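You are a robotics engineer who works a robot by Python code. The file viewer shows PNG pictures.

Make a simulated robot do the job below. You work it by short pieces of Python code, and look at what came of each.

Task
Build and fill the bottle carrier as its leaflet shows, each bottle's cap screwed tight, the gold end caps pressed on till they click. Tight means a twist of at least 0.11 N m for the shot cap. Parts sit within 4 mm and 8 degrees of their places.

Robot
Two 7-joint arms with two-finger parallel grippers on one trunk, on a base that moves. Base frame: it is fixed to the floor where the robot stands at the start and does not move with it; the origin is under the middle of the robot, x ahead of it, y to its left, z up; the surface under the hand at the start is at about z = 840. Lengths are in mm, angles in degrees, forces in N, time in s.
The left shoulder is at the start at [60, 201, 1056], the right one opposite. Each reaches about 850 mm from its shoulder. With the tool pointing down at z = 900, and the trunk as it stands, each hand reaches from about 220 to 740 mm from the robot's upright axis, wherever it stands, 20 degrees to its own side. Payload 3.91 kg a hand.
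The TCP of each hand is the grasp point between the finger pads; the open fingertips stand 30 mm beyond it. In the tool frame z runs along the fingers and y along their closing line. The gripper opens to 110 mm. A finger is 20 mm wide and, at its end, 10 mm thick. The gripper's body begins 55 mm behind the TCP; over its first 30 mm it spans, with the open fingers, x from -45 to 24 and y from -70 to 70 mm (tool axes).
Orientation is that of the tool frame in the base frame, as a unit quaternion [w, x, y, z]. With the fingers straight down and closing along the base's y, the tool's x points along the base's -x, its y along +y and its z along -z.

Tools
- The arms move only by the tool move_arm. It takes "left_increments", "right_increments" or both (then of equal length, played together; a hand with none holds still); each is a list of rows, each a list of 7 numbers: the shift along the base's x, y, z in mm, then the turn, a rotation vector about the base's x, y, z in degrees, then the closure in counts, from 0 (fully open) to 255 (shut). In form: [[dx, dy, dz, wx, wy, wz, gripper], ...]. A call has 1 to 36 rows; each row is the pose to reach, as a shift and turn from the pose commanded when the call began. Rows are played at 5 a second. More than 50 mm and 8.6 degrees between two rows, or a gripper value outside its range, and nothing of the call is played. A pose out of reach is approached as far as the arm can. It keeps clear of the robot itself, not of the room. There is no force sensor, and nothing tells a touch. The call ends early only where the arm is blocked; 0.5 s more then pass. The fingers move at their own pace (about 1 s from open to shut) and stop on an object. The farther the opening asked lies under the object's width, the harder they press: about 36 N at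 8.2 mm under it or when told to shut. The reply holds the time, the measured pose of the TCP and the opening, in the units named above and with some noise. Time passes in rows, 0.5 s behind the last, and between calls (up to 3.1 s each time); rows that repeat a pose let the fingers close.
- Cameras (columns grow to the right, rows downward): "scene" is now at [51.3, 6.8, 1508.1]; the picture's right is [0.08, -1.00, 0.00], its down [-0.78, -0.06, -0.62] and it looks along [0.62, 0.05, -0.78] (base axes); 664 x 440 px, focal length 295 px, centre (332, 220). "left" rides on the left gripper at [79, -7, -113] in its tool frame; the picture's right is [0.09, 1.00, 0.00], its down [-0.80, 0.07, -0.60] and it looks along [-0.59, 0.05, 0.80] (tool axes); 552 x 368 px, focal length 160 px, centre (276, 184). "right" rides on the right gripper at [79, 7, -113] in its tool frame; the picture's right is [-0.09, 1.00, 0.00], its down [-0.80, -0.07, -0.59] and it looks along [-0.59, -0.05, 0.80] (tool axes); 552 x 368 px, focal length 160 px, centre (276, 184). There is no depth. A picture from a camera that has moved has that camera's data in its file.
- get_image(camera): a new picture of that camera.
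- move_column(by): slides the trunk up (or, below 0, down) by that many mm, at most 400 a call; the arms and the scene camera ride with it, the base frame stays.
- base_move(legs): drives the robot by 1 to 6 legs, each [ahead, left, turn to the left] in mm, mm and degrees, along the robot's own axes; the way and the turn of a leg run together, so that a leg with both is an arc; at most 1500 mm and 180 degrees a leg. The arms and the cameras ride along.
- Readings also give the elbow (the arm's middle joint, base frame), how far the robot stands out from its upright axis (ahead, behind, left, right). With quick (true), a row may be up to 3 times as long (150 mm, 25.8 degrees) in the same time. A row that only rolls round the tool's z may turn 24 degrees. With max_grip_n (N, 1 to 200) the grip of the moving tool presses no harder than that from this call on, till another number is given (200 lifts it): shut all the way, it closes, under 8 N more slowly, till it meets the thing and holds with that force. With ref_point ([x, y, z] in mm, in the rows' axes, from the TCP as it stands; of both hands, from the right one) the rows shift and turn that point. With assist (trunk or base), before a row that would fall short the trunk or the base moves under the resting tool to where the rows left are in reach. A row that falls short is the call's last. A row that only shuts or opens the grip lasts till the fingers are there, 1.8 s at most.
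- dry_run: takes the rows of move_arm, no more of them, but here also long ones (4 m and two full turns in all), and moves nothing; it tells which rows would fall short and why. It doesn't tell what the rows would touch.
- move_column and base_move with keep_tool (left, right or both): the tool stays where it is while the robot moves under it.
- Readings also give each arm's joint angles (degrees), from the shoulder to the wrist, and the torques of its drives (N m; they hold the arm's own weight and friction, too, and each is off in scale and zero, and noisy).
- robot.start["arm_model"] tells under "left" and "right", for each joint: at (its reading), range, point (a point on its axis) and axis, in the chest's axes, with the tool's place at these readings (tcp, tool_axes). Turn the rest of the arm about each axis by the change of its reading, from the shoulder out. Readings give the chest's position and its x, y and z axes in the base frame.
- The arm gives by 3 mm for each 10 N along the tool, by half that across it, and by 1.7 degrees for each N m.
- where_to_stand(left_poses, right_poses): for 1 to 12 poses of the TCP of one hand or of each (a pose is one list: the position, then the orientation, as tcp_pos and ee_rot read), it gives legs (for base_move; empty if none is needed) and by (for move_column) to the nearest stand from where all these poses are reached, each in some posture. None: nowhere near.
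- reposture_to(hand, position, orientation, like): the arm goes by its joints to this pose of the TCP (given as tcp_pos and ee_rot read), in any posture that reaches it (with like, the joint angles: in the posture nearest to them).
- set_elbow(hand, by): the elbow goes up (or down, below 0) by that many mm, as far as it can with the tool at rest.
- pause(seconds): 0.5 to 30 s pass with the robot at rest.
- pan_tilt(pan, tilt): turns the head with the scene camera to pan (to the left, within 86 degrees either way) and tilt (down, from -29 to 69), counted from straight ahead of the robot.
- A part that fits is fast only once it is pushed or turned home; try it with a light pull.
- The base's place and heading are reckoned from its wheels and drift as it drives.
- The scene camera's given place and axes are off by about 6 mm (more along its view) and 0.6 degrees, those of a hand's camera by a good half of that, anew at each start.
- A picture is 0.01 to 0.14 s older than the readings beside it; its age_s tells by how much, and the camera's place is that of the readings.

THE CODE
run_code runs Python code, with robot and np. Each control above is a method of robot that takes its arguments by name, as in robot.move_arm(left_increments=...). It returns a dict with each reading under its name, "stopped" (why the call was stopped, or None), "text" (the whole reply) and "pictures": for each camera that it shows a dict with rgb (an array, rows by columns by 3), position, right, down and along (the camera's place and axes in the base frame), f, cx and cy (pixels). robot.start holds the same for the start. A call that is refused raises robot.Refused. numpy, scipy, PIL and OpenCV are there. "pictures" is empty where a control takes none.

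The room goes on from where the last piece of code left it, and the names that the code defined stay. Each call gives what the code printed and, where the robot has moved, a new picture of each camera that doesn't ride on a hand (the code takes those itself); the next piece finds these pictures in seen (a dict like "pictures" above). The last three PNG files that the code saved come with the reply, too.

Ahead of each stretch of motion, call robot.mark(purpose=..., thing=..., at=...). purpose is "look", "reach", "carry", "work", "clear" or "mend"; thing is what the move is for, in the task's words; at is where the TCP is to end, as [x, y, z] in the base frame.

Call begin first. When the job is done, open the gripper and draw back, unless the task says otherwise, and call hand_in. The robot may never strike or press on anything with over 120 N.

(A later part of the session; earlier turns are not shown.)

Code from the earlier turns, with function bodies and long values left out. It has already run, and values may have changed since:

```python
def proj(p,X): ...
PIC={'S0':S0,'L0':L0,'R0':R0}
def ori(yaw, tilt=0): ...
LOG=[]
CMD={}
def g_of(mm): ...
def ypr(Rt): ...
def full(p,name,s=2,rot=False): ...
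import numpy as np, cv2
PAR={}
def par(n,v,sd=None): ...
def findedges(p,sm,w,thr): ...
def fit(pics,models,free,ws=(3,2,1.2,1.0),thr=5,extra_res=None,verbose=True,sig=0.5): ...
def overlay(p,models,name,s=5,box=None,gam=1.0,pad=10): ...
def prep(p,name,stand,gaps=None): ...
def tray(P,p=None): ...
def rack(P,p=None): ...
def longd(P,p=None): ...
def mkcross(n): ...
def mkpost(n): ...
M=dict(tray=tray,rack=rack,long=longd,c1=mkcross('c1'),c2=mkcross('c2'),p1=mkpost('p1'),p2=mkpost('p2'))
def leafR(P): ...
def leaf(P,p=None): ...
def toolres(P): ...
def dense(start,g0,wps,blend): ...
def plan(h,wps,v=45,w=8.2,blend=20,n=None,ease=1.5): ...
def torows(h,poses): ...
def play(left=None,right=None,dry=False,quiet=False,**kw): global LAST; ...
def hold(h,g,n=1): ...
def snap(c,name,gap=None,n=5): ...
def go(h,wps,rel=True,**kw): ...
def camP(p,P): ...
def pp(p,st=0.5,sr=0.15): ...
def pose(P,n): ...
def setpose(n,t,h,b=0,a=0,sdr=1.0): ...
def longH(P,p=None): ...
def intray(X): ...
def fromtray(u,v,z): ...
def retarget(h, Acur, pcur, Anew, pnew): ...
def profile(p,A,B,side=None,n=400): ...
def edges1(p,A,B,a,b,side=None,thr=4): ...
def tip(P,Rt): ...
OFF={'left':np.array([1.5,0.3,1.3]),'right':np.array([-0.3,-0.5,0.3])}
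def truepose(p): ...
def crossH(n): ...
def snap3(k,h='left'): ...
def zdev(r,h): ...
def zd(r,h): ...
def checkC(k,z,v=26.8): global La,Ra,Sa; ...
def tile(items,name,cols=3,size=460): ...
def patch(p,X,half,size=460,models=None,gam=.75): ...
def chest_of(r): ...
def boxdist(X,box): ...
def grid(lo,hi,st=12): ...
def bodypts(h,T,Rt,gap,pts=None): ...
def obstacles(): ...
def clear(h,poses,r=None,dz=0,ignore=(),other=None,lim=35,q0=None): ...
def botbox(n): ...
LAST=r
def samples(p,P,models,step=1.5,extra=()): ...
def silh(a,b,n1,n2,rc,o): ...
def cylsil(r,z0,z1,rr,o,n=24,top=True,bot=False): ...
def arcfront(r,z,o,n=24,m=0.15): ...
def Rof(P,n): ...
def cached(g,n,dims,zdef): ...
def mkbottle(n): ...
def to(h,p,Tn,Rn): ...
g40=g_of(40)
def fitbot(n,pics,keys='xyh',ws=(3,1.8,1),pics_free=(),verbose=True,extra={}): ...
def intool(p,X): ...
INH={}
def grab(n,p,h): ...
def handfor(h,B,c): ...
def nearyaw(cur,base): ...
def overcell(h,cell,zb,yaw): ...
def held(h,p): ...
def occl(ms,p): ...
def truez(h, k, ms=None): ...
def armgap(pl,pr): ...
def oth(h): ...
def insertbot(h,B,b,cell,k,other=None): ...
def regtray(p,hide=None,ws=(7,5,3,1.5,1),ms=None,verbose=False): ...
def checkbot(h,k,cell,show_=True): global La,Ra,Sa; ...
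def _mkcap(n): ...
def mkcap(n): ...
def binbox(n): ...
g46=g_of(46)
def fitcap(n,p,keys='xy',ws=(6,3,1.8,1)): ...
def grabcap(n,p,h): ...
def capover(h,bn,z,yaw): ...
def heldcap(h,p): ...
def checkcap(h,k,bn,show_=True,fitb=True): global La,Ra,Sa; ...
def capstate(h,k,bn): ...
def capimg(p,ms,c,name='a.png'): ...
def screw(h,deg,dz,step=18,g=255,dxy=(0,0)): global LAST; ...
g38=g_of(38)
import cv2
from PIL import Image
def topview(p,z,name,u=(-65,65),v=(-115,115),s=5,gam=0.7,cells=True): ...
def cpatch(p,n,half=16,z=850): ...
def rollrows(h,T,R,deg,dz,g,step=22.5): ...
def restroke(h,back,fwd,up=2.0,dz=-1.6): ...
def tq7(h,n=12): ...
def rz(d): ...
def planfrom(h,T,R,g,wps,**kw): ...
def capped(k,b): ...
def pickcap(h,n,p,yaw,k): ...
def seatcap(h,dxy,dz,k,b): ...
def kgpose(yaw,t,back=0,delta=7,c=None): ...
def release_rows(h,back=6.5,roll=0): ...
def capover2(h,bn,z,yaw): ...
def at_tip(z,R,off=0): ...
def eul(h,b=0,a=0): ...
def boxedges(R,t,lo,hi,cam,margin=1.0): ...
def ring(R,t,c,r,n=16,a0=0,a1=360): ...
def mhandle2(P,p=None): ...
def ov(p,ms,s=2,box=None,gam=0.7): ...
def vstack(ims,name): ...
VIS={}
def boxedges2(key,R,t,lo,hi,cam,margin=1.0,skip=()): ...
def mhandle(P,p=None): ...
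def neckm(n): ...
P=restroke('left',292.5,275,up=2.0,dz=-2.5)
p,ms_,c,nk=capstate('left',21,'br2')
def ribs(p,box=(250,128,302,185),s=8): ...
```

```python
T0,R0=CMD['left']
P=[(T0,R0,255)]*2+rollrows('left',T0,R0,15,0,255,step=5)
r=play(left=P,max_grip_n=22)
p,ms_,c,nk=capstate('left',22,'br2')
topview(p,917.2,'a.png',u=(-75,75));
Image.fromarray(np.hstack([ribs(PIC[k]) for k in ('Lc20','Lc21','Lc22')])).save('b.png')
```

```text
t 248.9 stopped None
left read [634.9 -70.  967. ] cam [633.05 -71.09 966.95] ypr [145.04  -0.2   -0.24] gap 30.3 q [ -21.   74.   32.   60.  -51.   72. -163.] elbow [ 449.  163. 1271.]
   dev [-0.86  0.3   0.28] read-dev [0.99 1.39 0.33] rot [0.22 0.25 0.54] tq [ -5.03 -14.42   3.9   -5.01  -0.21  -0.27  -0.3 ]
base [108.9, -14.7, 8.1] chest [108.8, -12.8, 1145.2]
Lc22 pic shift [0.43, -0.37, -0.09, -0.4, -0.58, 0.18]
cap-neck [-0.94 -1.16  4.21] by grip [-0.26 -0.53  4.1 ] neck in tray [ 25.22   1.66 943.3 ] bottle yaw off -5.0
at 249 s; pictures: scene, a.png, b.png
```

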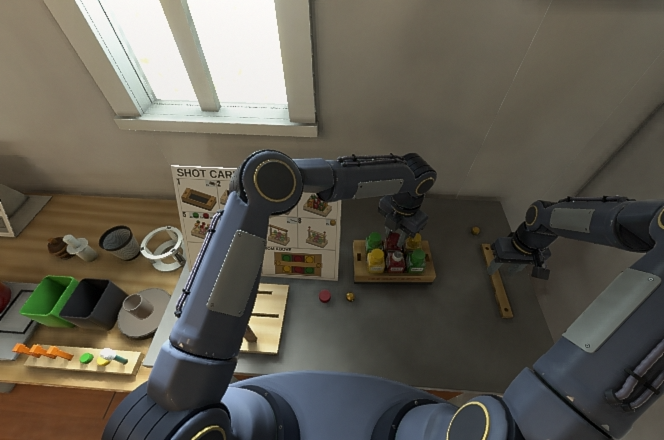

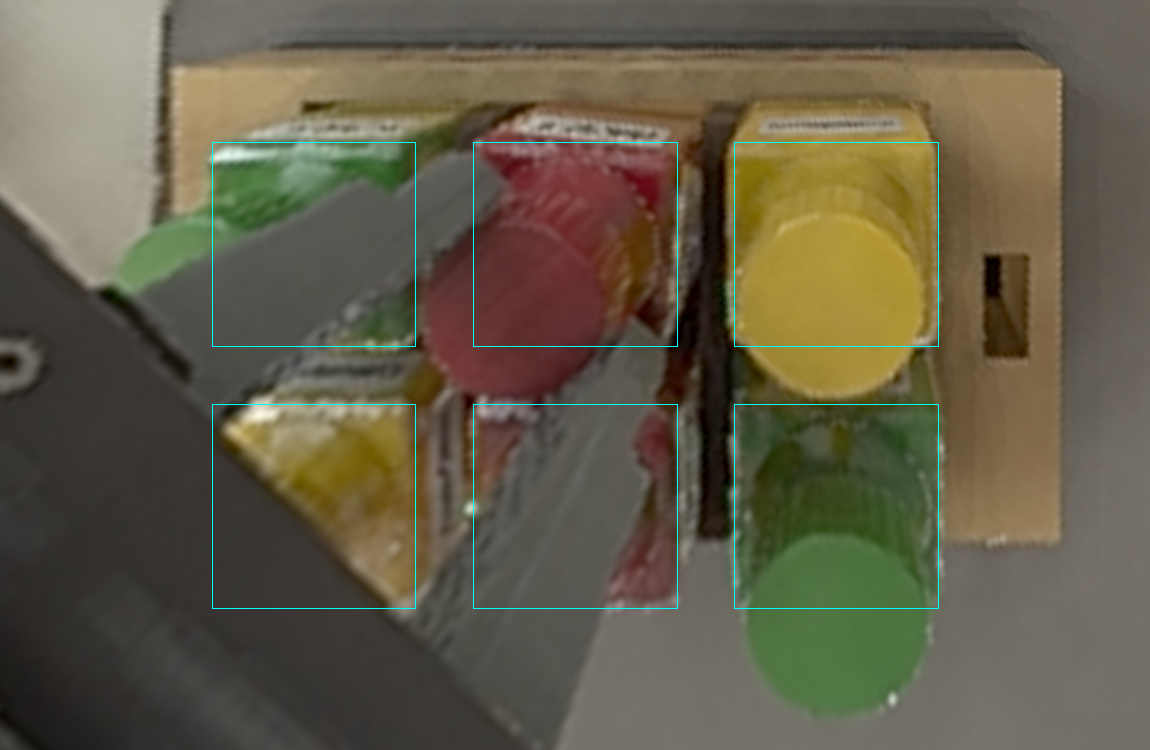

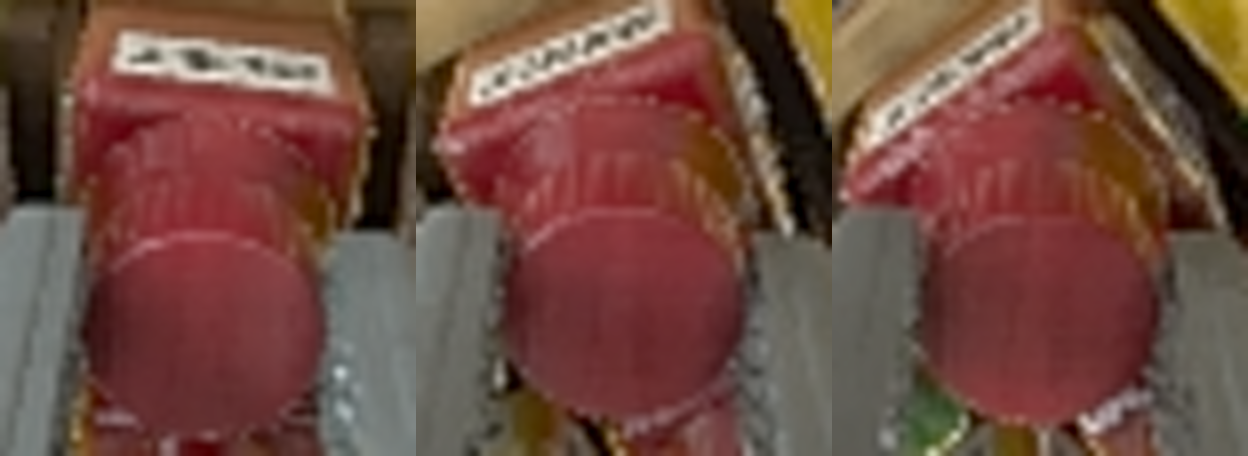

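```python
P0=release_rows('left',5.8,33.6)
T1,R1,_=P0[-1]; y1=ypr(R1)[0]; print(y1)
Tk=np.array([PAR['kr2x'],PAR['kr2y']+0.5,900.])
wps=[(T1+[-25,0,8],ori(y1+40),g40),(np.array([530,-30,995.]),ori(-62),g46),(np.array([478,62,950.]),ori(-12),g46),(Tk-OFF['left'],ori(-3),g46)]
P=planfrom('left',T1,R1,g38,wps,v=32,w=16,blend=20)
for x in P0+P: print(np.round(x[0],1),np.round(ypr(x[1]),1),round(x[2]))
q=clear('left',P0+P,other='right',lim=50)
clear('left',[(Tk-[0,0,27],ori(-3),g46)],q0=q,lim=60)
```

```text
-176.1
[633.9 -71.4 967.1] [150.3   0.1  -0.2] 255
[633.9 -71.4 967.1] [150.3   0.1  -0.2] 255
[633.9 -71.4 967.1] [150.3   0.1  -0.2] 167
[633.9 -71.4 972.1] [158.7   0.1  -0.2] 167
[633.9 -71.4 979.1] [167.1   0.1  -0.2] 167
[633.9 -71.4 986.1] [175.5   0.1  -0.2] 167
[633.9 -71.4 993.1] [-176.1    0.1   -0.2] 167
[630.6 -71.4 994.1] [-170.8    0.1   -0.2] 166
[621.6 -71.4 997. ] [-156.4    0.1   -0.1] 165
[611.4 -70.9 999.9] [-140.6    0.    -0. ] 163
[ 596.9  -65.1 1000.1] [-124.8    0.     0. ] 160
[580.1 -56.3 998.9] [-109.    0.    0.] 157
[563.3 -47.5 997.6] [-93.3   0.    0. ] 154
[546.5 -38.7 996.3] [-77.5   0.    0. ] 151
[529.8 -26.6 992.9] [-61.7   0.    0. ] 148
[514.5  -2.6 981.6] [-47.1   0.    0. ] 148
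[500.2  22.7 969.2] [-33.4   0.    0. ] 148
[486.   48.  956.8] [-19.6   0.    0. ] 148
[477.6  68.4 935.1] [-9.5  0.   0. ] 148
[476.5  80.  908.6] [-4.7  0.   0. ] 148
[476.2  84.2 899. ] [-3.  0.  0.] 148
left 21 rows; ik err 0.0 min elbow 59.0 J7 -158.0 25.0 end [-37.  53. -17. 113. -11.  24.  25.] {'fing-leaf': (42, 20), 'fing-table': (28, 20), 'fing-bg1': (24, 2), 'fing-br1': (18, 2), 'fing-by1': (19, 2), 'fing-br2': (18, 2), 'fing-by2': (38, 1), 'fing-bg2': (18, 2), 'fing-br2n': (0, 0), 'fing-bg2n': (3, 3), 'fing-by1n': (7, 3), 'fing-by2n': (16, 14), 'fing-bg1n': (22, 4), 'fing-br1n': (14, 2)}
left 1 rows; ik err 0.0 min elbow 112.0 J7 25.0 25.0 end [-35.  58. -17. 112. -11.  20.  25.] {'body-leaf': (37, 0), 'body-by2': (53, 0), 'body-by2n': (58, 0), 'fing-leaf': (32, 0), 'fing-table': (2, 0)}
at 249 s; pictures: none, as the robot has not moved
```

```python
robot.mark(purpose='clear',thing='red cap on the far middle bottle',at=[float(x) for x in T1])
r=play(left=P0,quiet=True)
pc=snap('left','L67'); regtray(pc)
capped('kr1','br2'); INH.pop('left',None)
topview(pc,917.2,'a.png',u=(-75,75))
robot.mark(purpose='reach',thing='last red cap',at=[float(x) for x in Tk])
r=play(left=P,quick=True)
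p=snap('left','L68'); fitcap('kr2',p)
print(intool(p,np.array([PAR['kr2x'],PAR['kr2y'],853.7])))
full(p,'b.png',2); tile([cpatch(p,'kr2',26)],'c.png',cols=1)
```

```text
L67 pic shift [1.77, -0.58, -0.7, -0.23, -0.09, 0.22]
t 255.5 stopped None
left read [478.1  85.8 899.7] cam [477.17  84.63 900.16] ypr [-3.38 -0.07 -0.29] gap 46.0 q [-35.  53. -16. 113. -14.  24.  26.] elbow [ 366.  153. 1389.]
   dev [0.99 0.39 1.16] read-dev [1.91 1.56 0.7 ] rot [-0.29 -0.05 -0.38] tq [-3.7  -9.66  0.49 -3.68  0.09 -0.13  0.04]
base [108.9, -14.7, 8.1] chest [108.3, -12.6, 1145.2]
kr2x=478.20(0.20), kr2y=86.38(0.19)
[('L68', 'kr2', 34, 0.25)]
[-0.86  2.03 46.45]
at 255 s; pictures: scene, a.png, b.png, c.png
```

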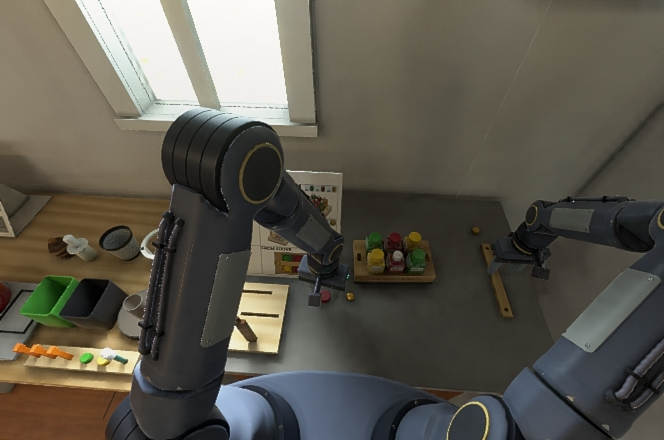

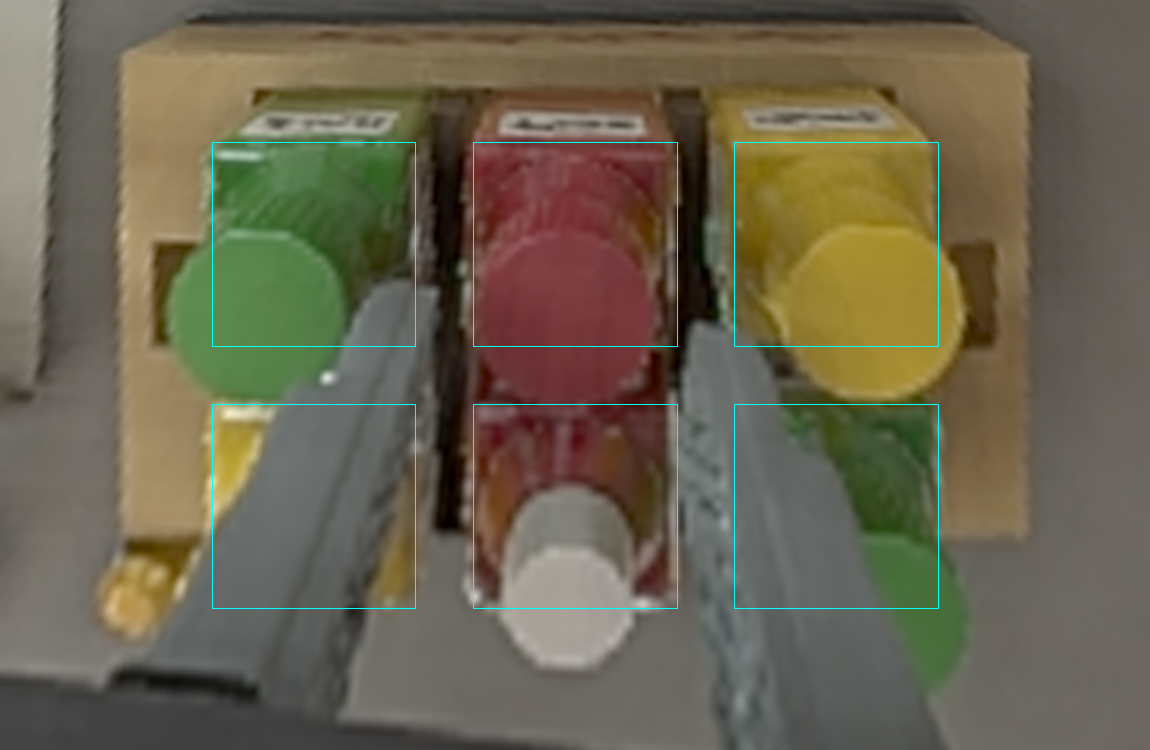

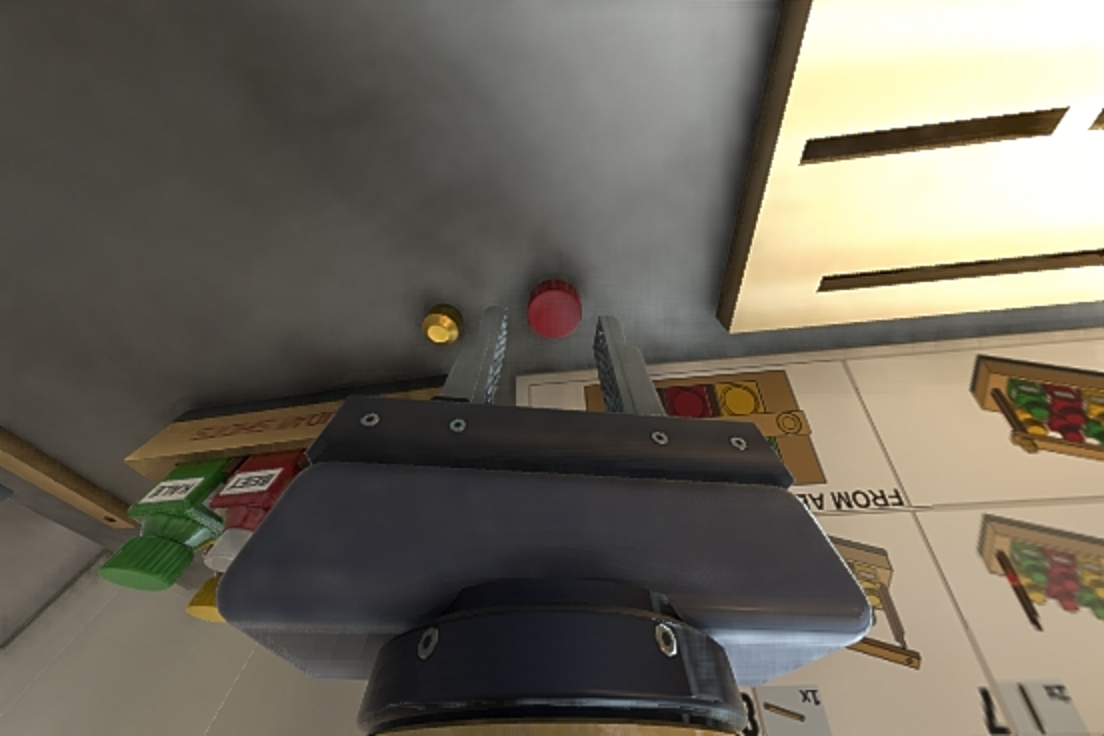

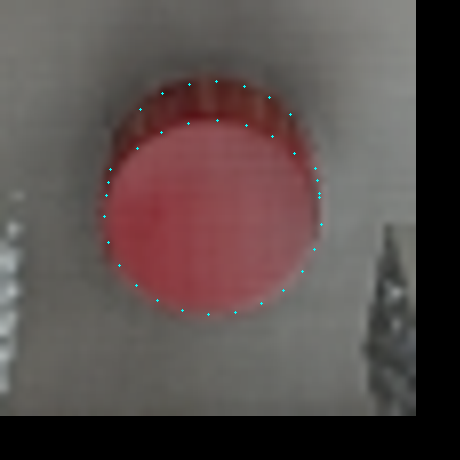

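```python
robot.mark(purpose='reach',thing='last red cap',at=[PAR['kr2x'],PAR['kr2y'],873.3])
p=pickcap('left','kr2',p,-3,69)
assert 29<LAST['left_finger_gap']<32
Th,Rh=capover('left','br1',943.3+21,122)
T0,R0=CMD['left']
wps=[(T0+[0,0,25],ori(2),255),(np.array([490,40,985.]),ori(45),255),(np.array([565,-62,996.]),ori(110),255),(Th-OFF['left'],Rh,255)]
P=plan('left',wps,v=32,w=15,blend=20)
for x in P: print(np.round(x[0],1),np.round(ypr(x[1]),1),round(x[2]))
q=clear('left',P,other='right',lim=45)
full_turn=[(Th+[0,0,-14],ori(y),255) for y in range(122,-200,-20)]
clear('left',full_turn,other='right',q0=q)
```

```text
t 258.4 stopped None
left read [479.6  86.3 873.4] cam [478.61  86.5  872.9 ] ypr [-2.87 -0.27  0.21] gap 30.4 q [-35.  58. -16. 112. -14.  20.  27.] elbow [ 382.  140. 1372.]
   dev [1.39 0.52 0.76] read-dev [2.39 0.31 1.26] rot [-0.09 -0.33 -0.26] tq [-3.33 -9.74  0.11 -2.55  0.05  0.01  0.03]
base [108.9, -14.7, 8.1] chest [108.3, -12.6, 1145.2]
kr2x=477.75(0.28), kr2y=86.38(0.25), kr2z=853.77(0.45)
[('L69', 'kr2', 40, 0.23)]
in hand [ 0.94 -0.23 19.13]
[477.2  86.  882.3] [-0.7  0.   0.2] 255
[479.1  79.3 909.3] [8.1 0.  0. ] 255
[482.9  65.5 936.2] [21.1  0.   0. ] 255
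[486.8  51.5 963.1] [34.3  0.   0. ] 255
[494.7  34.3 983.5] [48.3  0.   0. ] 255
[510.3  12.4 988. ] [62.6  0.   0. ] 255
[526.8 -10.1 990.4] [76.9  0.   0. ] 255
[543.4 -32.6 992.8] [91.2  0.   0. ] 255
[560.  -55.2 994.3] [105.6  -0.    0. ] 255
[576.1 -76.3 987. ] [118.   -0.2   0.1] 255
[581.7 -83.6 982.4] [122.   -0.3   0.2] 255
left 11 rows; ik err 0.0 min elbow 72.0 J7 28.0 138.0 end [-61.  72. -40.  72.  27.  61. 138.] {'body-leaf': (44, 0), 'fing-leaf': (39, 0), 'fing-table': (12, 0), 'fing-bg1': (38, 10), 'fing-br1': (33, 10), 'fing-br2': (40, 10), 'fing-by2': (38, 10), 'fing-br2n': (26, 10), 'fing-bg2n': (41, 9), 'fing-by1n': (41, 10), 'fing-by2n': (16, 7), 'fing-bg1n': (22, 10), 'fing-br1n': (5, 10)}
left 17 rows; ik err 0.0 min elbow 72.0 J7 -140.0 138.0 end [ -24.   69.   27.   72.  -46.   65. -140.] {'fing-bg1': (27, 12), 'fing-br1': (20, 0), 'fing-br2': (29, 16), 'fing-by2': (27, 16), 'fing-br2n': (24, 13), 'fing-by2n': (21, 0), 'fing-bg1n': (21, 0), 'fing-br1n': (0, 0)}
at 258 s; pictures: scene
```

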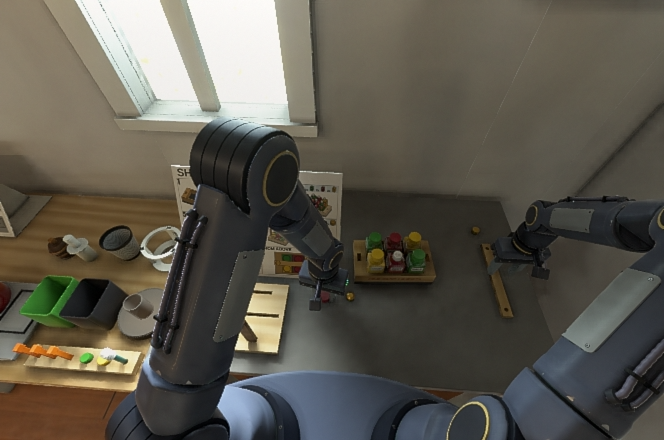

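```python
robot.mark(purpose='carry',thing='red cap to the near middle red bottle',at=[float(x) for x in Th])
r=play(left=P,quick=True)
out=checkcap('left',70,'br1')
```

```text
t 261.3 stopped None
left read [582.  -83.5 982.3] cam [581.42 -83.38 981.84] ypr [121.8   -0.52   0.06] gap 30.4 q [-62.  72. -41.  72.  27.  61. 138.] elbow [ 317.  -12. 1342.]
   dev [-0.25  0.18 -0.6 ] read-dev [ 0.32  0.06 -0.13] rot [ 0.3  0.  -0.2] tq [ -3.52 -12.65  -2.7   -6.88  -0.01  -0.03   0.07]
base [108.9, -14.7, 8.1] chest [108.4, -13.2, 1145.7]
L70 pic shift [0.63, 0.45, -2.1, -0.99, -0.51, -0.25]
kr2x=582.82(0.19), kr2y=-83.91(0.21), kr2z=960.71(0.37), br1x=584.61(0.14), br1y=-84.05(0.11), br1h=12.13(0.54)
[('L70', 'br1', 85, 0.25), ('L70', 'kr2', 49, 0.26)]
cap-neck [-1.79  0.13 17.41] by grip [-1.8   0.26 17.32] neck in tray [-26.45  -0.85 943.3 ] bottle yaw off 0.4024378607513732
at 261 s; pictures: scene, a.png
```

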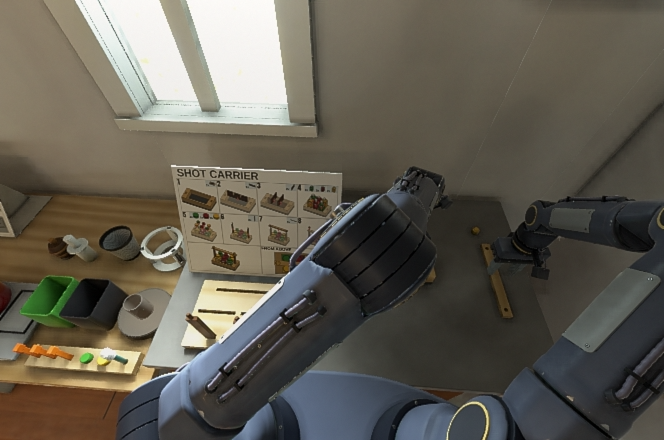

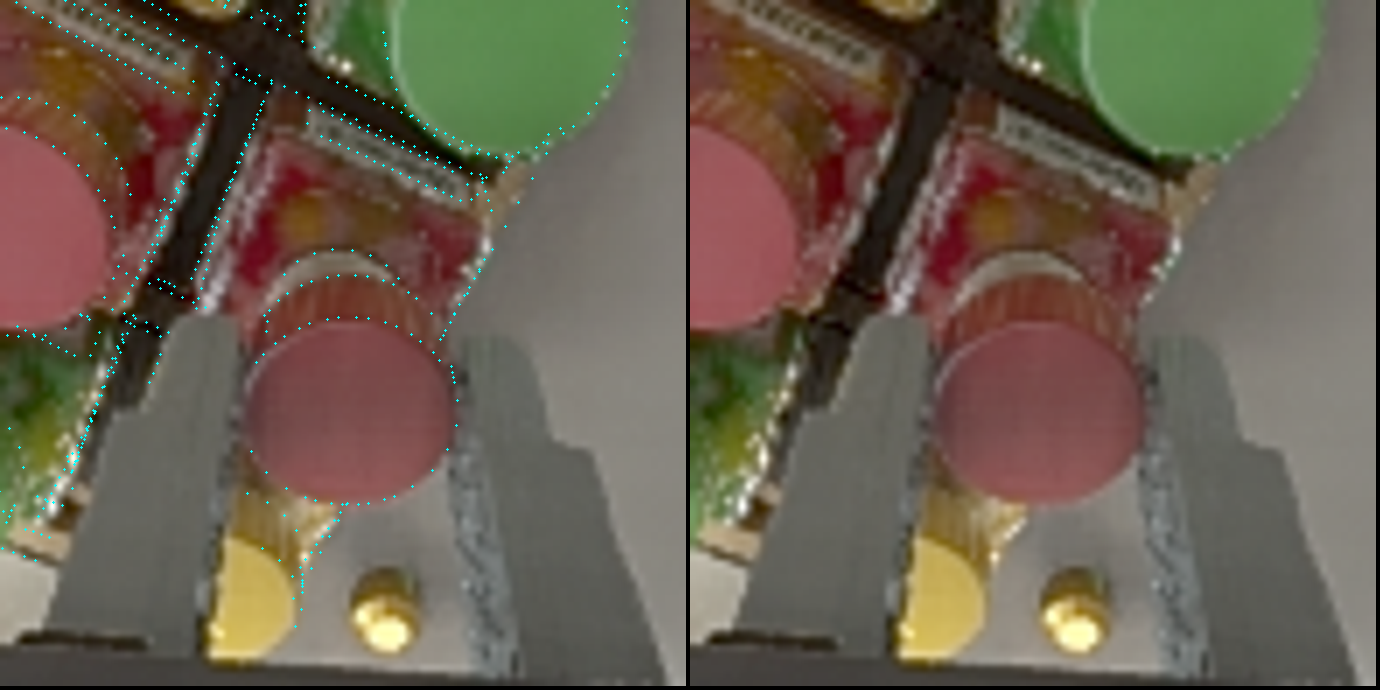

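```python
robot.mark(purpose='carry',thing='red cap onto the near middle red bottle',at=[584.4,-84.,971.])
p,d=seatcap('left',(1.7,-0.2),-13.2,23,'br1')
if d[2]<9.6 and np.hypot(*d[:2])<2.5 and LAST['left_tcp_pos'][2]<973.5:
    robot.mark(purpose='work',thing='screw the red cap on the near middle bottle',at=[float(x) for x in CMD['left'][0]])
    r=screw('left',315,-2.0,step=22.5)
    p,ms_,c,nk=capstate('left',24,'br1'); capimg(p,ms_,c,'b.png')
```

```text
t 262.2 stopped None
left read [583.5 -82.  970.1] cam [583.03 -83.69 969.9 ] ypr [121.67  -0.43   0.02] gap 30.4 q [-61.  73. -40.  72.  27.  60. 137.] elbow [ 325.  -10. 1336.]
   dev [-0.35  0.07  0.67] read-dev [0.12 1.76 0.87] rot [ 0.24 -0.08 -0.33] tq [ -2.88 -11.92  -1.7   -6.16   0.15  -0.44   0.01]
base [108.9, -14.7, 8.1] chest [108.2, -13.2, 1145.7]
Lc23 pic shift [0.43, 0.88, -2.12, -0.71, -0.82, -0.37]
cap-neck [-0.98  1.65  5.4 ] by grip [-0.78  1.7   5.37] neck in tray [-26.2   -2.19 943.3 ] bottle yaw off -0.2
t 266.0 stopped None
left read [585.5 -82.  968.7] cam [584.04 -82.72 967.8 ] ypr [166.67  -0.57  -0.03] gap 30.4 q [ -24.   69.   27.   71.  -46.   66. -136.] elbow [ 433.  158. 1306.]
   dev [0.66 1.03 0.56] read-dev [2.12 1.76 1.47] rot [ 0.3   0.24 -0.33] tq [ -3.98 -12.35   3.62  -5.5    0.05  -0.55   0.03]
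base [108.9, -14.6, 8.1] chest [108.4, -12.8, 1145.7]
Lc24 pic shift [-0.11, -1.25, -1.07, 0.05, -0.62, 0.16]
cap-neck [-0.36 -0.03  4.39] by grip [-0.33 -0.09  4.3 ] neck in tray [-25.76  -0.74 943.3 ] bottle yaw off -1.8
at 266 s; pictures: scene, a.png, b.png
```

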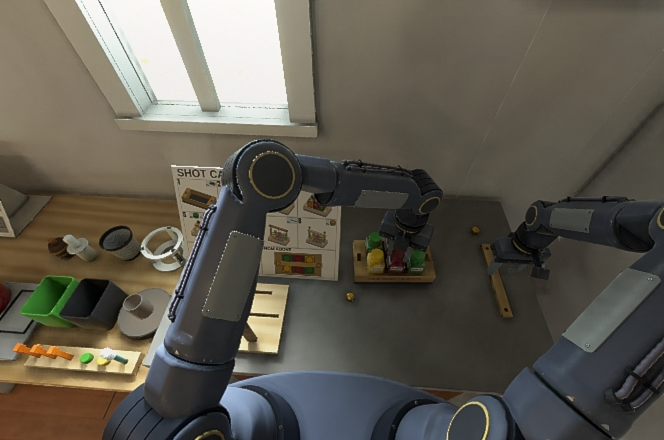

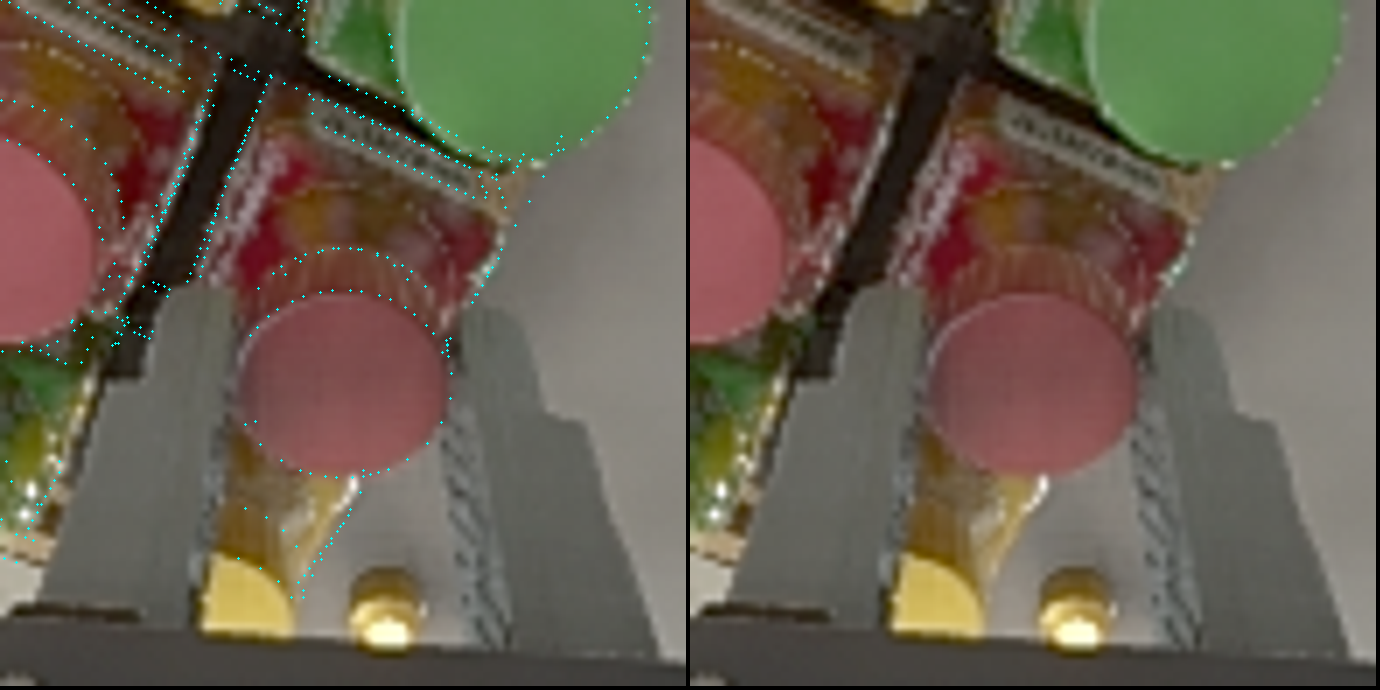

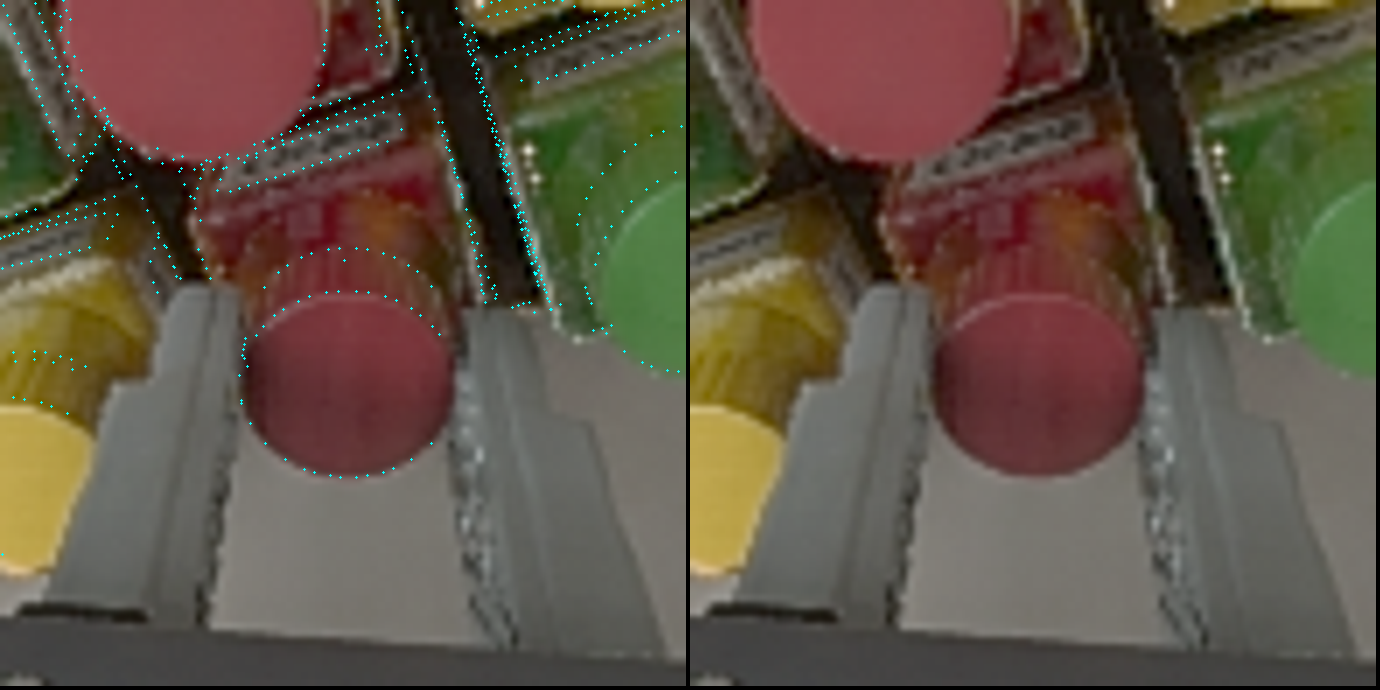

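```python
P=restroke('left',292.5,270,up=1.2,dz=-2.6)
r=play(left=P,max_grip_n=20)
p,ms_,c,nk=capstate('left',25,'br1')
topview(p,917.2,'a.png',u=(-75,75));
```

```text
27 rows
t 273.3 stopped None
left read [585.4 -82.4 966.5] cam [584.72 -84.56 965.47] ypr [-170.11   -0.63   -0.09] gap 30.3 q [ -26.   68.   22.   71.  -41.   64. -115.] elbow [ 430.  149. 1313.]
   dev [ 1.35 -0.8  -0.36] read-dev [2.02 1.36 0.67] rot [0.23 0.41 0.39] tq [ -4.83 -12.08   3.19  -5.83  -0.03  -0.66  -0.26]
base [108.9, -14.6, 8.1] chest [108.4, -12.6, 1145.1]
Lc25 pic shift [0.42, 0.82, -1.37, -0.04, -0.57, -0.13]
cap-neck [-0.71  0.57  1.76] by grip [0.64 0.71 1.68] neck in tray [-25.71  -1.05 943.3 ] bottle yaw off -2.8
at 273 s; pictures: scene, a.png
```

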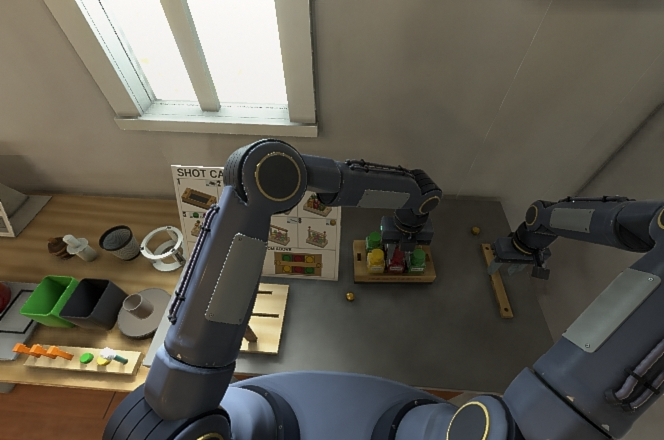

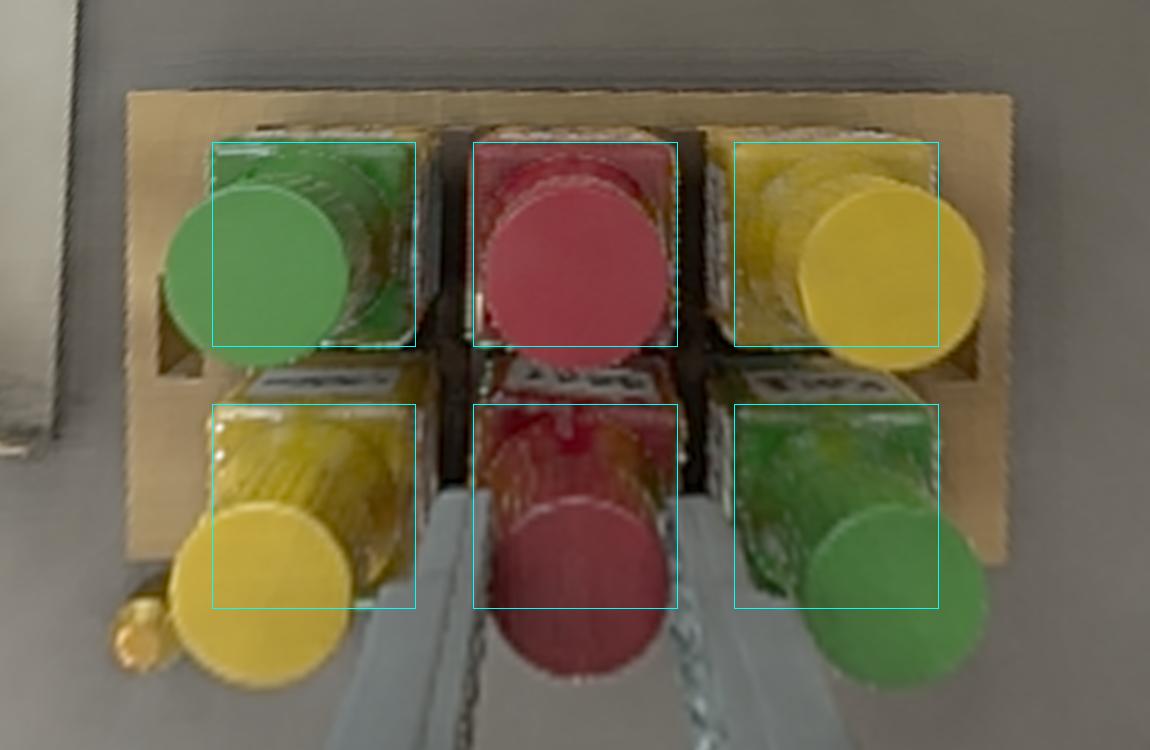

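```python
print({k:round(PAR[k],2) for k in ['p1x','p1y','p2x','p2y','pz','pw','pt','pinz','pinr','rh','rz','tz','tm','tml','tmw','tfl','tzb']})
def leafwarp(p,s=3.0,reg=(0,420,0,301)):
    q=camP(p,PAR); h=np.radians(PAR['fh']); a=np.radians(PAR['fa'])
    eb=np.array([-np.sin(h),np.cos(h),0]); ea=np.array([np.cos(h),np.sin(h),0]); up=ea*np.sin(a)+np.array([0,0,np.cos(a)])
    o=np.array([PAR['fx'],PAR['fy'],PAR['fz']])+eb*210
    xs=np.arange(reg[0],reg[1],1/s); ys=np.arange(reg[3],reg[2],-1/s)
    Y,X=np.meshgrid(ys,xs,indexing='ij')
    W=o-X[...,None]*eb+Y[...,None]*up
    uv=proj(q,W.reshape(-1,3))[:,:2].reshape(X.shape+(2,)).astype(np.float32)
    return np.clip(cv2.remap(p['f32'],uv[...,0],uv[...,1],cv2.INTER_CUBIC),0,255).astype(np.uint8)
print([k for k in PIC if k[0]=='L'])
Image.fromarray(leafwarp(PIC['L68'])).save('a.png')
Image.fromarray(leafwarp(PIC['L69'])).save('b.png')
```

```text
{'p1x': 330.33, 'p1y': 228.26, 'p2x': 315.74, 'p2y': 326.61, 'pz': 984.07, 'pw': 22.76, 'pt': 8.97, 'pinz': 1004.69, 'pinr': 2.87, 'rh': 8.22, 'rz': 856.91, 'tz': 885.4, 'tm': 92.99, 'tml': 24.48, 'tmw': 10.19, 'tfl': 851.78, 'tzb': 851.2}
['L0', 'L1', 'L2', 'L3', 'L4', 'L5', 'L6', 'L7', 'L8', 'L9', 'L10', 'L11', 'L12', 'L13', 'L14', 'L15', 'L16', 'L17', 'L18', 'L19', 'L20', 'L21', 'L22', 'L23', 'L24', 'L25', 'L26', 'L28', 'L29', 'L30', 'L31', 'L34', 'L35', 'L36', 'L37', 'L38', 'L39', 'L40', 'L41', 'L42', 'L43', 'L44', 'L45', 'L53', 'L63', 'L64', 'L65', 'L66', 'Lc18', 'Lc19', 'Lc20', 'Lc21', 'Lc22', 'L67', 'L68', 'L69', 'L70', 'Lc23', 'Lc24', 'Lc25']
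at 273 s; pictures: a.png, b.png
```

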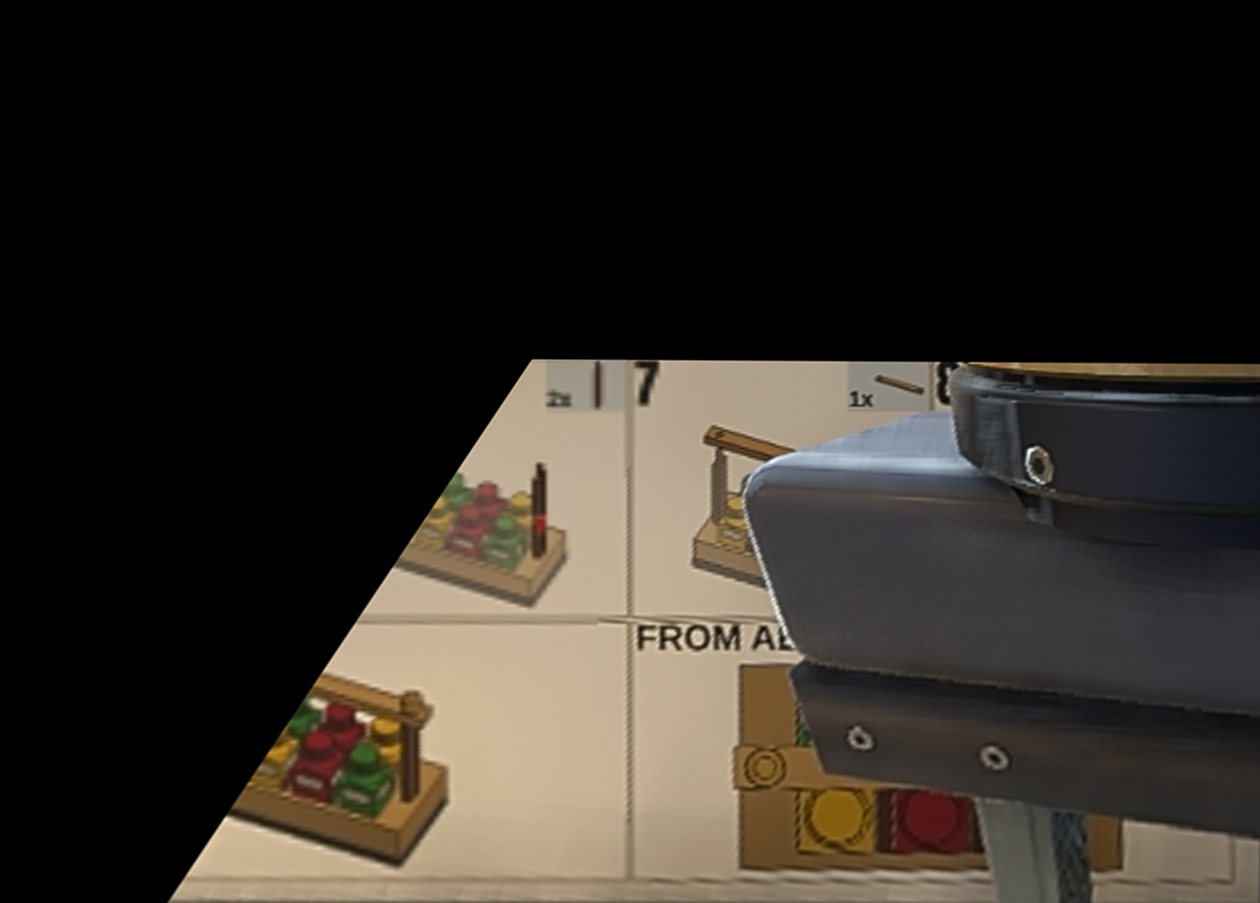

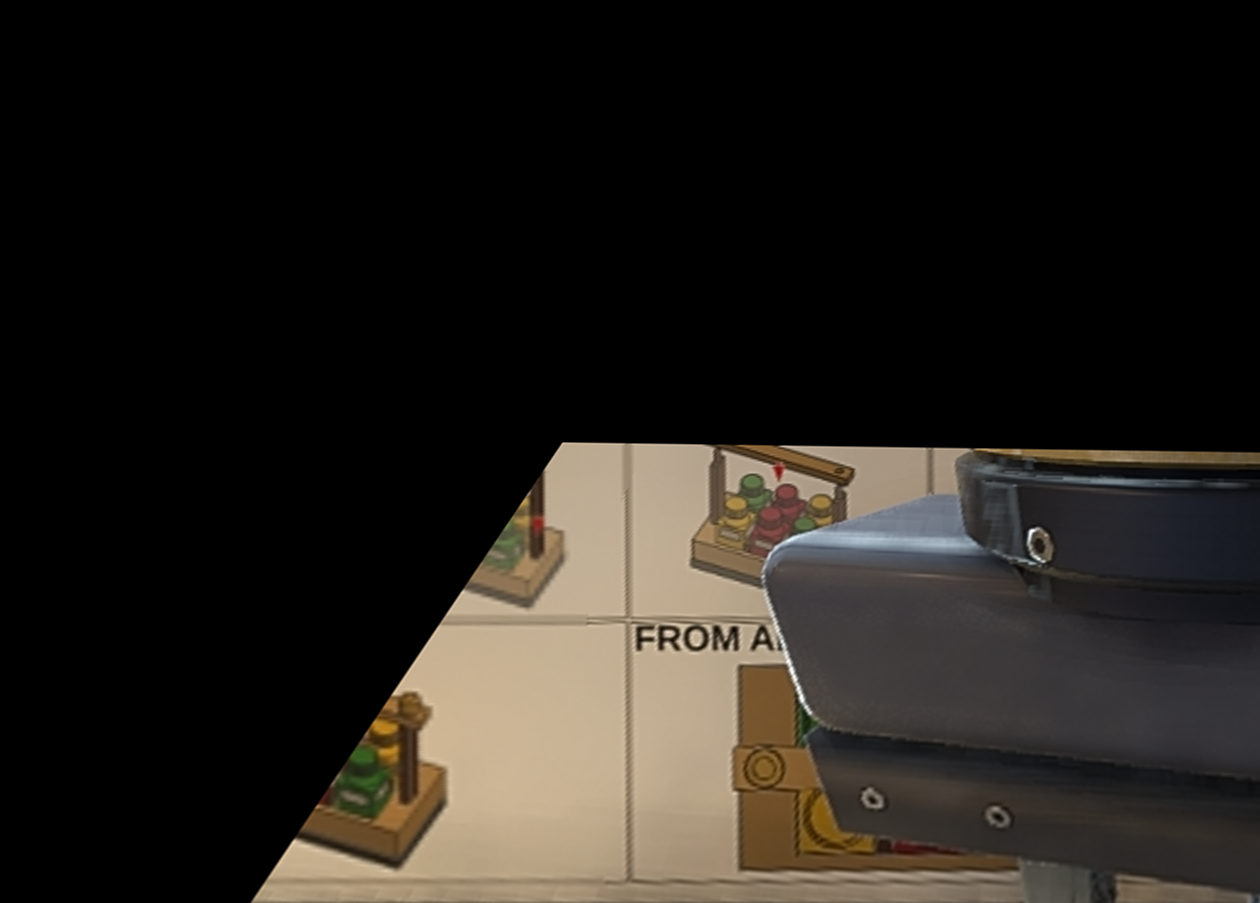

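```python
POK={'skipbot':True}
def mkpost(n):
    def f(P,p=None):
        R=eul(P[n+'h'],P[n+'b'],P[n+'a']); t=np.array([P[n+'x'],P[n+'y'],P[n+'z']])
        cam=np.array(p['position'],float)
        L=P['poL'] if not POK.get(n+'L') else POK[n+'L']
        s=boxedges2((n,p['name']),R,t,(-P['pw']/2,-P['pt']/2,-L),(P['pw']/2,P['pt']/2,0),cam,skip=[(2,0)] if POK.get(n+'L') else [])
        key=(n,p['name'],'pin')
        if key not in VIS:
            c=R.T@(cam-t); VIS[key]=np.arctan2(c[1],c[0])
        for sg in (-1,1):
            a=VIS[key]+sg*np.pi/2; e=P['pir']*np.array([np.cos(a),np.sin(a),0])
            s.append([t+R@(e+[0,0,2]),t+R@(e+[0,0,14])])
        return np.array(s),[]
    f.perpic=True
    return f
par('poL',140,6); par('pir',4.0,1.0)
for n,o in (('qa','p2'),('qb','p1')):
    for k,v,sd in [('x',PAR[o+'x'],5),('y',PAR[o+'y'],5),('z',PAR['pz'],3),('h',98.22,3),('b',0,1.5),('a',0,1.5)]: par(n+k,v,sd)
    POK[n+'L']=PAR['pz']-858
MP={'qa':mkpost('qa'),'qb':mkpost('qb')}
TILT=14
Rp=ori(-81.8,TILT); Ri=ori(11.72,TILT)
Tg=np.array([PAR['qax'],PAR['qay'],965.])
Tabove=Tg+[0,0,72]
P0=release_rows('left',4.6,33.6)
T1,R1,_=P0[-1]; y1=ypr(R1)[0]; print(y1)
g30=g_of(30)
wps=[(T1+[-25,5,15],ori(y1+8),g38),(np.array([450,60,1050.]),ori(-105,4),g38),(np.array([375,270,1062.]),ori(-85,12),g30),(Tabove-OFF['left'],Rp,g30)]
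P=planfrom('left',T1,R1,g38,wps,v=42,w=8,blend=30)
for x in P: print(np.round(x[0],1),np.round(ypr(x[1]),1),round(x[2]))
q=clear('left',P0+P,other='right',lim=50)
q=clear('left',[(Tg,Rp,g30)],q0=q,lim=60)
for nm,v in (('right',-93),('left',93)):
    for z in (1015,973):
        T=np.array(fromtray(0,v,z)); print(nm,z,end=' ')
        clear('left',[(T,Ri,g_of(22))],q0=np.array([-45,70,-25,60,5,45,40.]),other='right',lim=60)
```

```text
-132.29999999999993
[575.1 -82.1 997.2] [-129.6   -0.2    0.1] 167
[ 548.6  -64.9 1010.8] [-122.7   -0.4    0.1] 167
[ 523.   -33.4 1021.2] [-118.    -1.3    0.1] 167
[ 497.9   -1.3 1031.1] [-113.5   -2.2    0.2] 167
[ 472.8   30.8 1041. ] [-109.1   -3.2    0.1] 167
[ 450.1   64.9 1049.2] [-104.7   -4.2    0.1] 167
[ 434.4  103.5 1052.5] [-100.9   -5.7    0.2] 171
[ 420.4  143.  1054.7] [-97.1  -7.2   0.3] 174
[ 406.3  182.4 1057. ] [-93.4  -8.7   0.3] 177
[ 392.2  221.8 1059.2] [-89.6 -10.2   0.3] 181
[ 376.6  260.5 1060.2] [-86.  -11.6   0.1] 184
[ 350.9  292.2 1051.7] [-83.7 -12.8   0. ] 185
[ 324.   317.1 1040.2] [-82.3 -13.7   0. ] 185
[ 314.2  326.1 1036. ] [-81.8 -14.   -0. ] 185
left 21 rows; ik err 0.0 min elbow 72.0 J7 -115.0 -61.0 end [  16.   -2.  -14.  132.   -8.   47. -115.] {'fing-p1': (34, 17), 'fing-p2': (5, 19), 'fing-bg1': (17, 2), 'fing-br1': (17, 0), 'fing-by1': (27, 2), 'fing-br2': (29, 0), 'fing-by2': (17, 2), 'fing-bg2': (30, 2), 'fing-br2n': (19, 5), 'fing-bg2n': (29, 2), 'fing-by1n': (24, 5), 'fing-by2n': (5, 2), 'fing-bg1n': (4, 3), 'fing-br1n': (0, 0)}
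left 1 rows; ik err 0.0 min elbow 135.0 J7 -123.0 -123.0 end [  23.   12.  -14.  135.   -4.   30. -123.] {'body-p2': (13, 0), 'fing-p2': (10, 0), 'wrist-p2': (51, 0)}
right 1015 left 1 rows; ik err 0.0 min elbow 52.0 J7 50.0 50.0 end [-59.  76. -27.  52.   2.  61.  50.] {'fing-by1n': (38, 0), 'fing-bg1n': (38, 0)}
right 973 left 1 rows; ik err 0.0 min elbow 54.0 J7 51.0 51.0 end [-59.  79. -27.  54.   3.  56.  51.] {'fing-bg1': (23, 0), 'fing-br1': (56, 0), 'fing-by1': (23, 0), 'fing-br2': (57, 0), 'fing-br2n': (58, 0), 'fing-by1n': (5, 0), 'fing-bg1n': (10, 0), 'fing-br1n': (54, 0)}
left 1015 left 1 rows; ik err 0.0 min elbow 92.0 J7 38.0 38.0 end [-55.  53. -30.  92.  -2.  39.  38.] {'body-leaf': (49, 0), 'fing-leaf': (36, 0), 'fing-bg2n': (40, 0), 'fing-by2n': (38, 0)}
left 973 left 1 rows; ik err 0.0 min elbow 93.0 J7 38.0 38.0 end [-53.  58. -30.  93.  -0.  33.  38.] {'body-leaf': (28, 0), 'fing-leaf': (30, 0), 'fing-br1': (57, 0), 'fing-br2': (56, 0), 'fing-by2': (23, 0), 'fing-bg2': (24, 0), 'fing-br2n': (53, 0), 'fing-bg2n': (2, 0), 'fing-by2n': (9, 0), 'fing-br1n': (59, 0)}
at 273 s; pictures: none, as the robot has not moved
```

```python
Tg=np.array([PAR['qax'],PAR['qay'],973.]); Tabove=Tg+[0,0,70]
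wps=[(T1+[-25,5,15],ori(y1+8),g38),(np.array([450,60,1050.]),ori(-105,4),g38),(np.array([375,270,1066.]),ori(-85,12),g30),(Tabove-OFF['left'],Rp,g30)]
P=planfrom('left',T1,R1,g38,wps,v=42,w=8,blend=30)
robot.mark(purpose='clear',thing='red cap on the near middle bottle',at=[float(x) for x in T1])
r=play(left=P0,quiet=True)
pc=snap('left','L71'); regtray(pc)
capped('kr2','br1'); INH.pop('left',None)
topview(pc,917.2,'a.png',u=(-75,75))
robot.mark(purpose='reach',thing='first post',at=[float(x) for x in Tabove])
r=play(left=P,max_grip_n=200)
p=snap('left','L72'); S=snap('scene','S72')
Image.fromarray(overlay(p,{'qa':MP['qa'],'rack':M['rack']},None,s=2,box=(0,0,552,368),gam=0.9)).save('b.png')
overlay(p,{'qa':MP['qa']},'c.png',s=10,box=(245,95,310,200),gam=0.8)
```

```text
L71 pic shift [3.08, 1.04, -1.44, -0.37, 0.92, 0.12]
t 278.9 stopped None
left read [ 315.5  326.6 1041.7] cam [ 314.79  324.96 1041.62] ypr [-82.09 -13.99  -0.1 ] gap 30.0 q [  20.   -3.  -10.  132.   -8.   49. -115.] elbow [ 102.  304. 1466.]
   dev [ 0.55 -1.15 -0.38] read-dev [ 1.26  0.49 -0.3 ] rot [-0.01  0.09 -0.32] tq [-1.65 -4.77  1.27 -5.54  0.19  0.04  0.07]
base [108.9, -14.7, 8.1] chest [106.4, -11.7, 1145.2]
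at 279 s; pictures: scene, a.png, b.png, c.png
```

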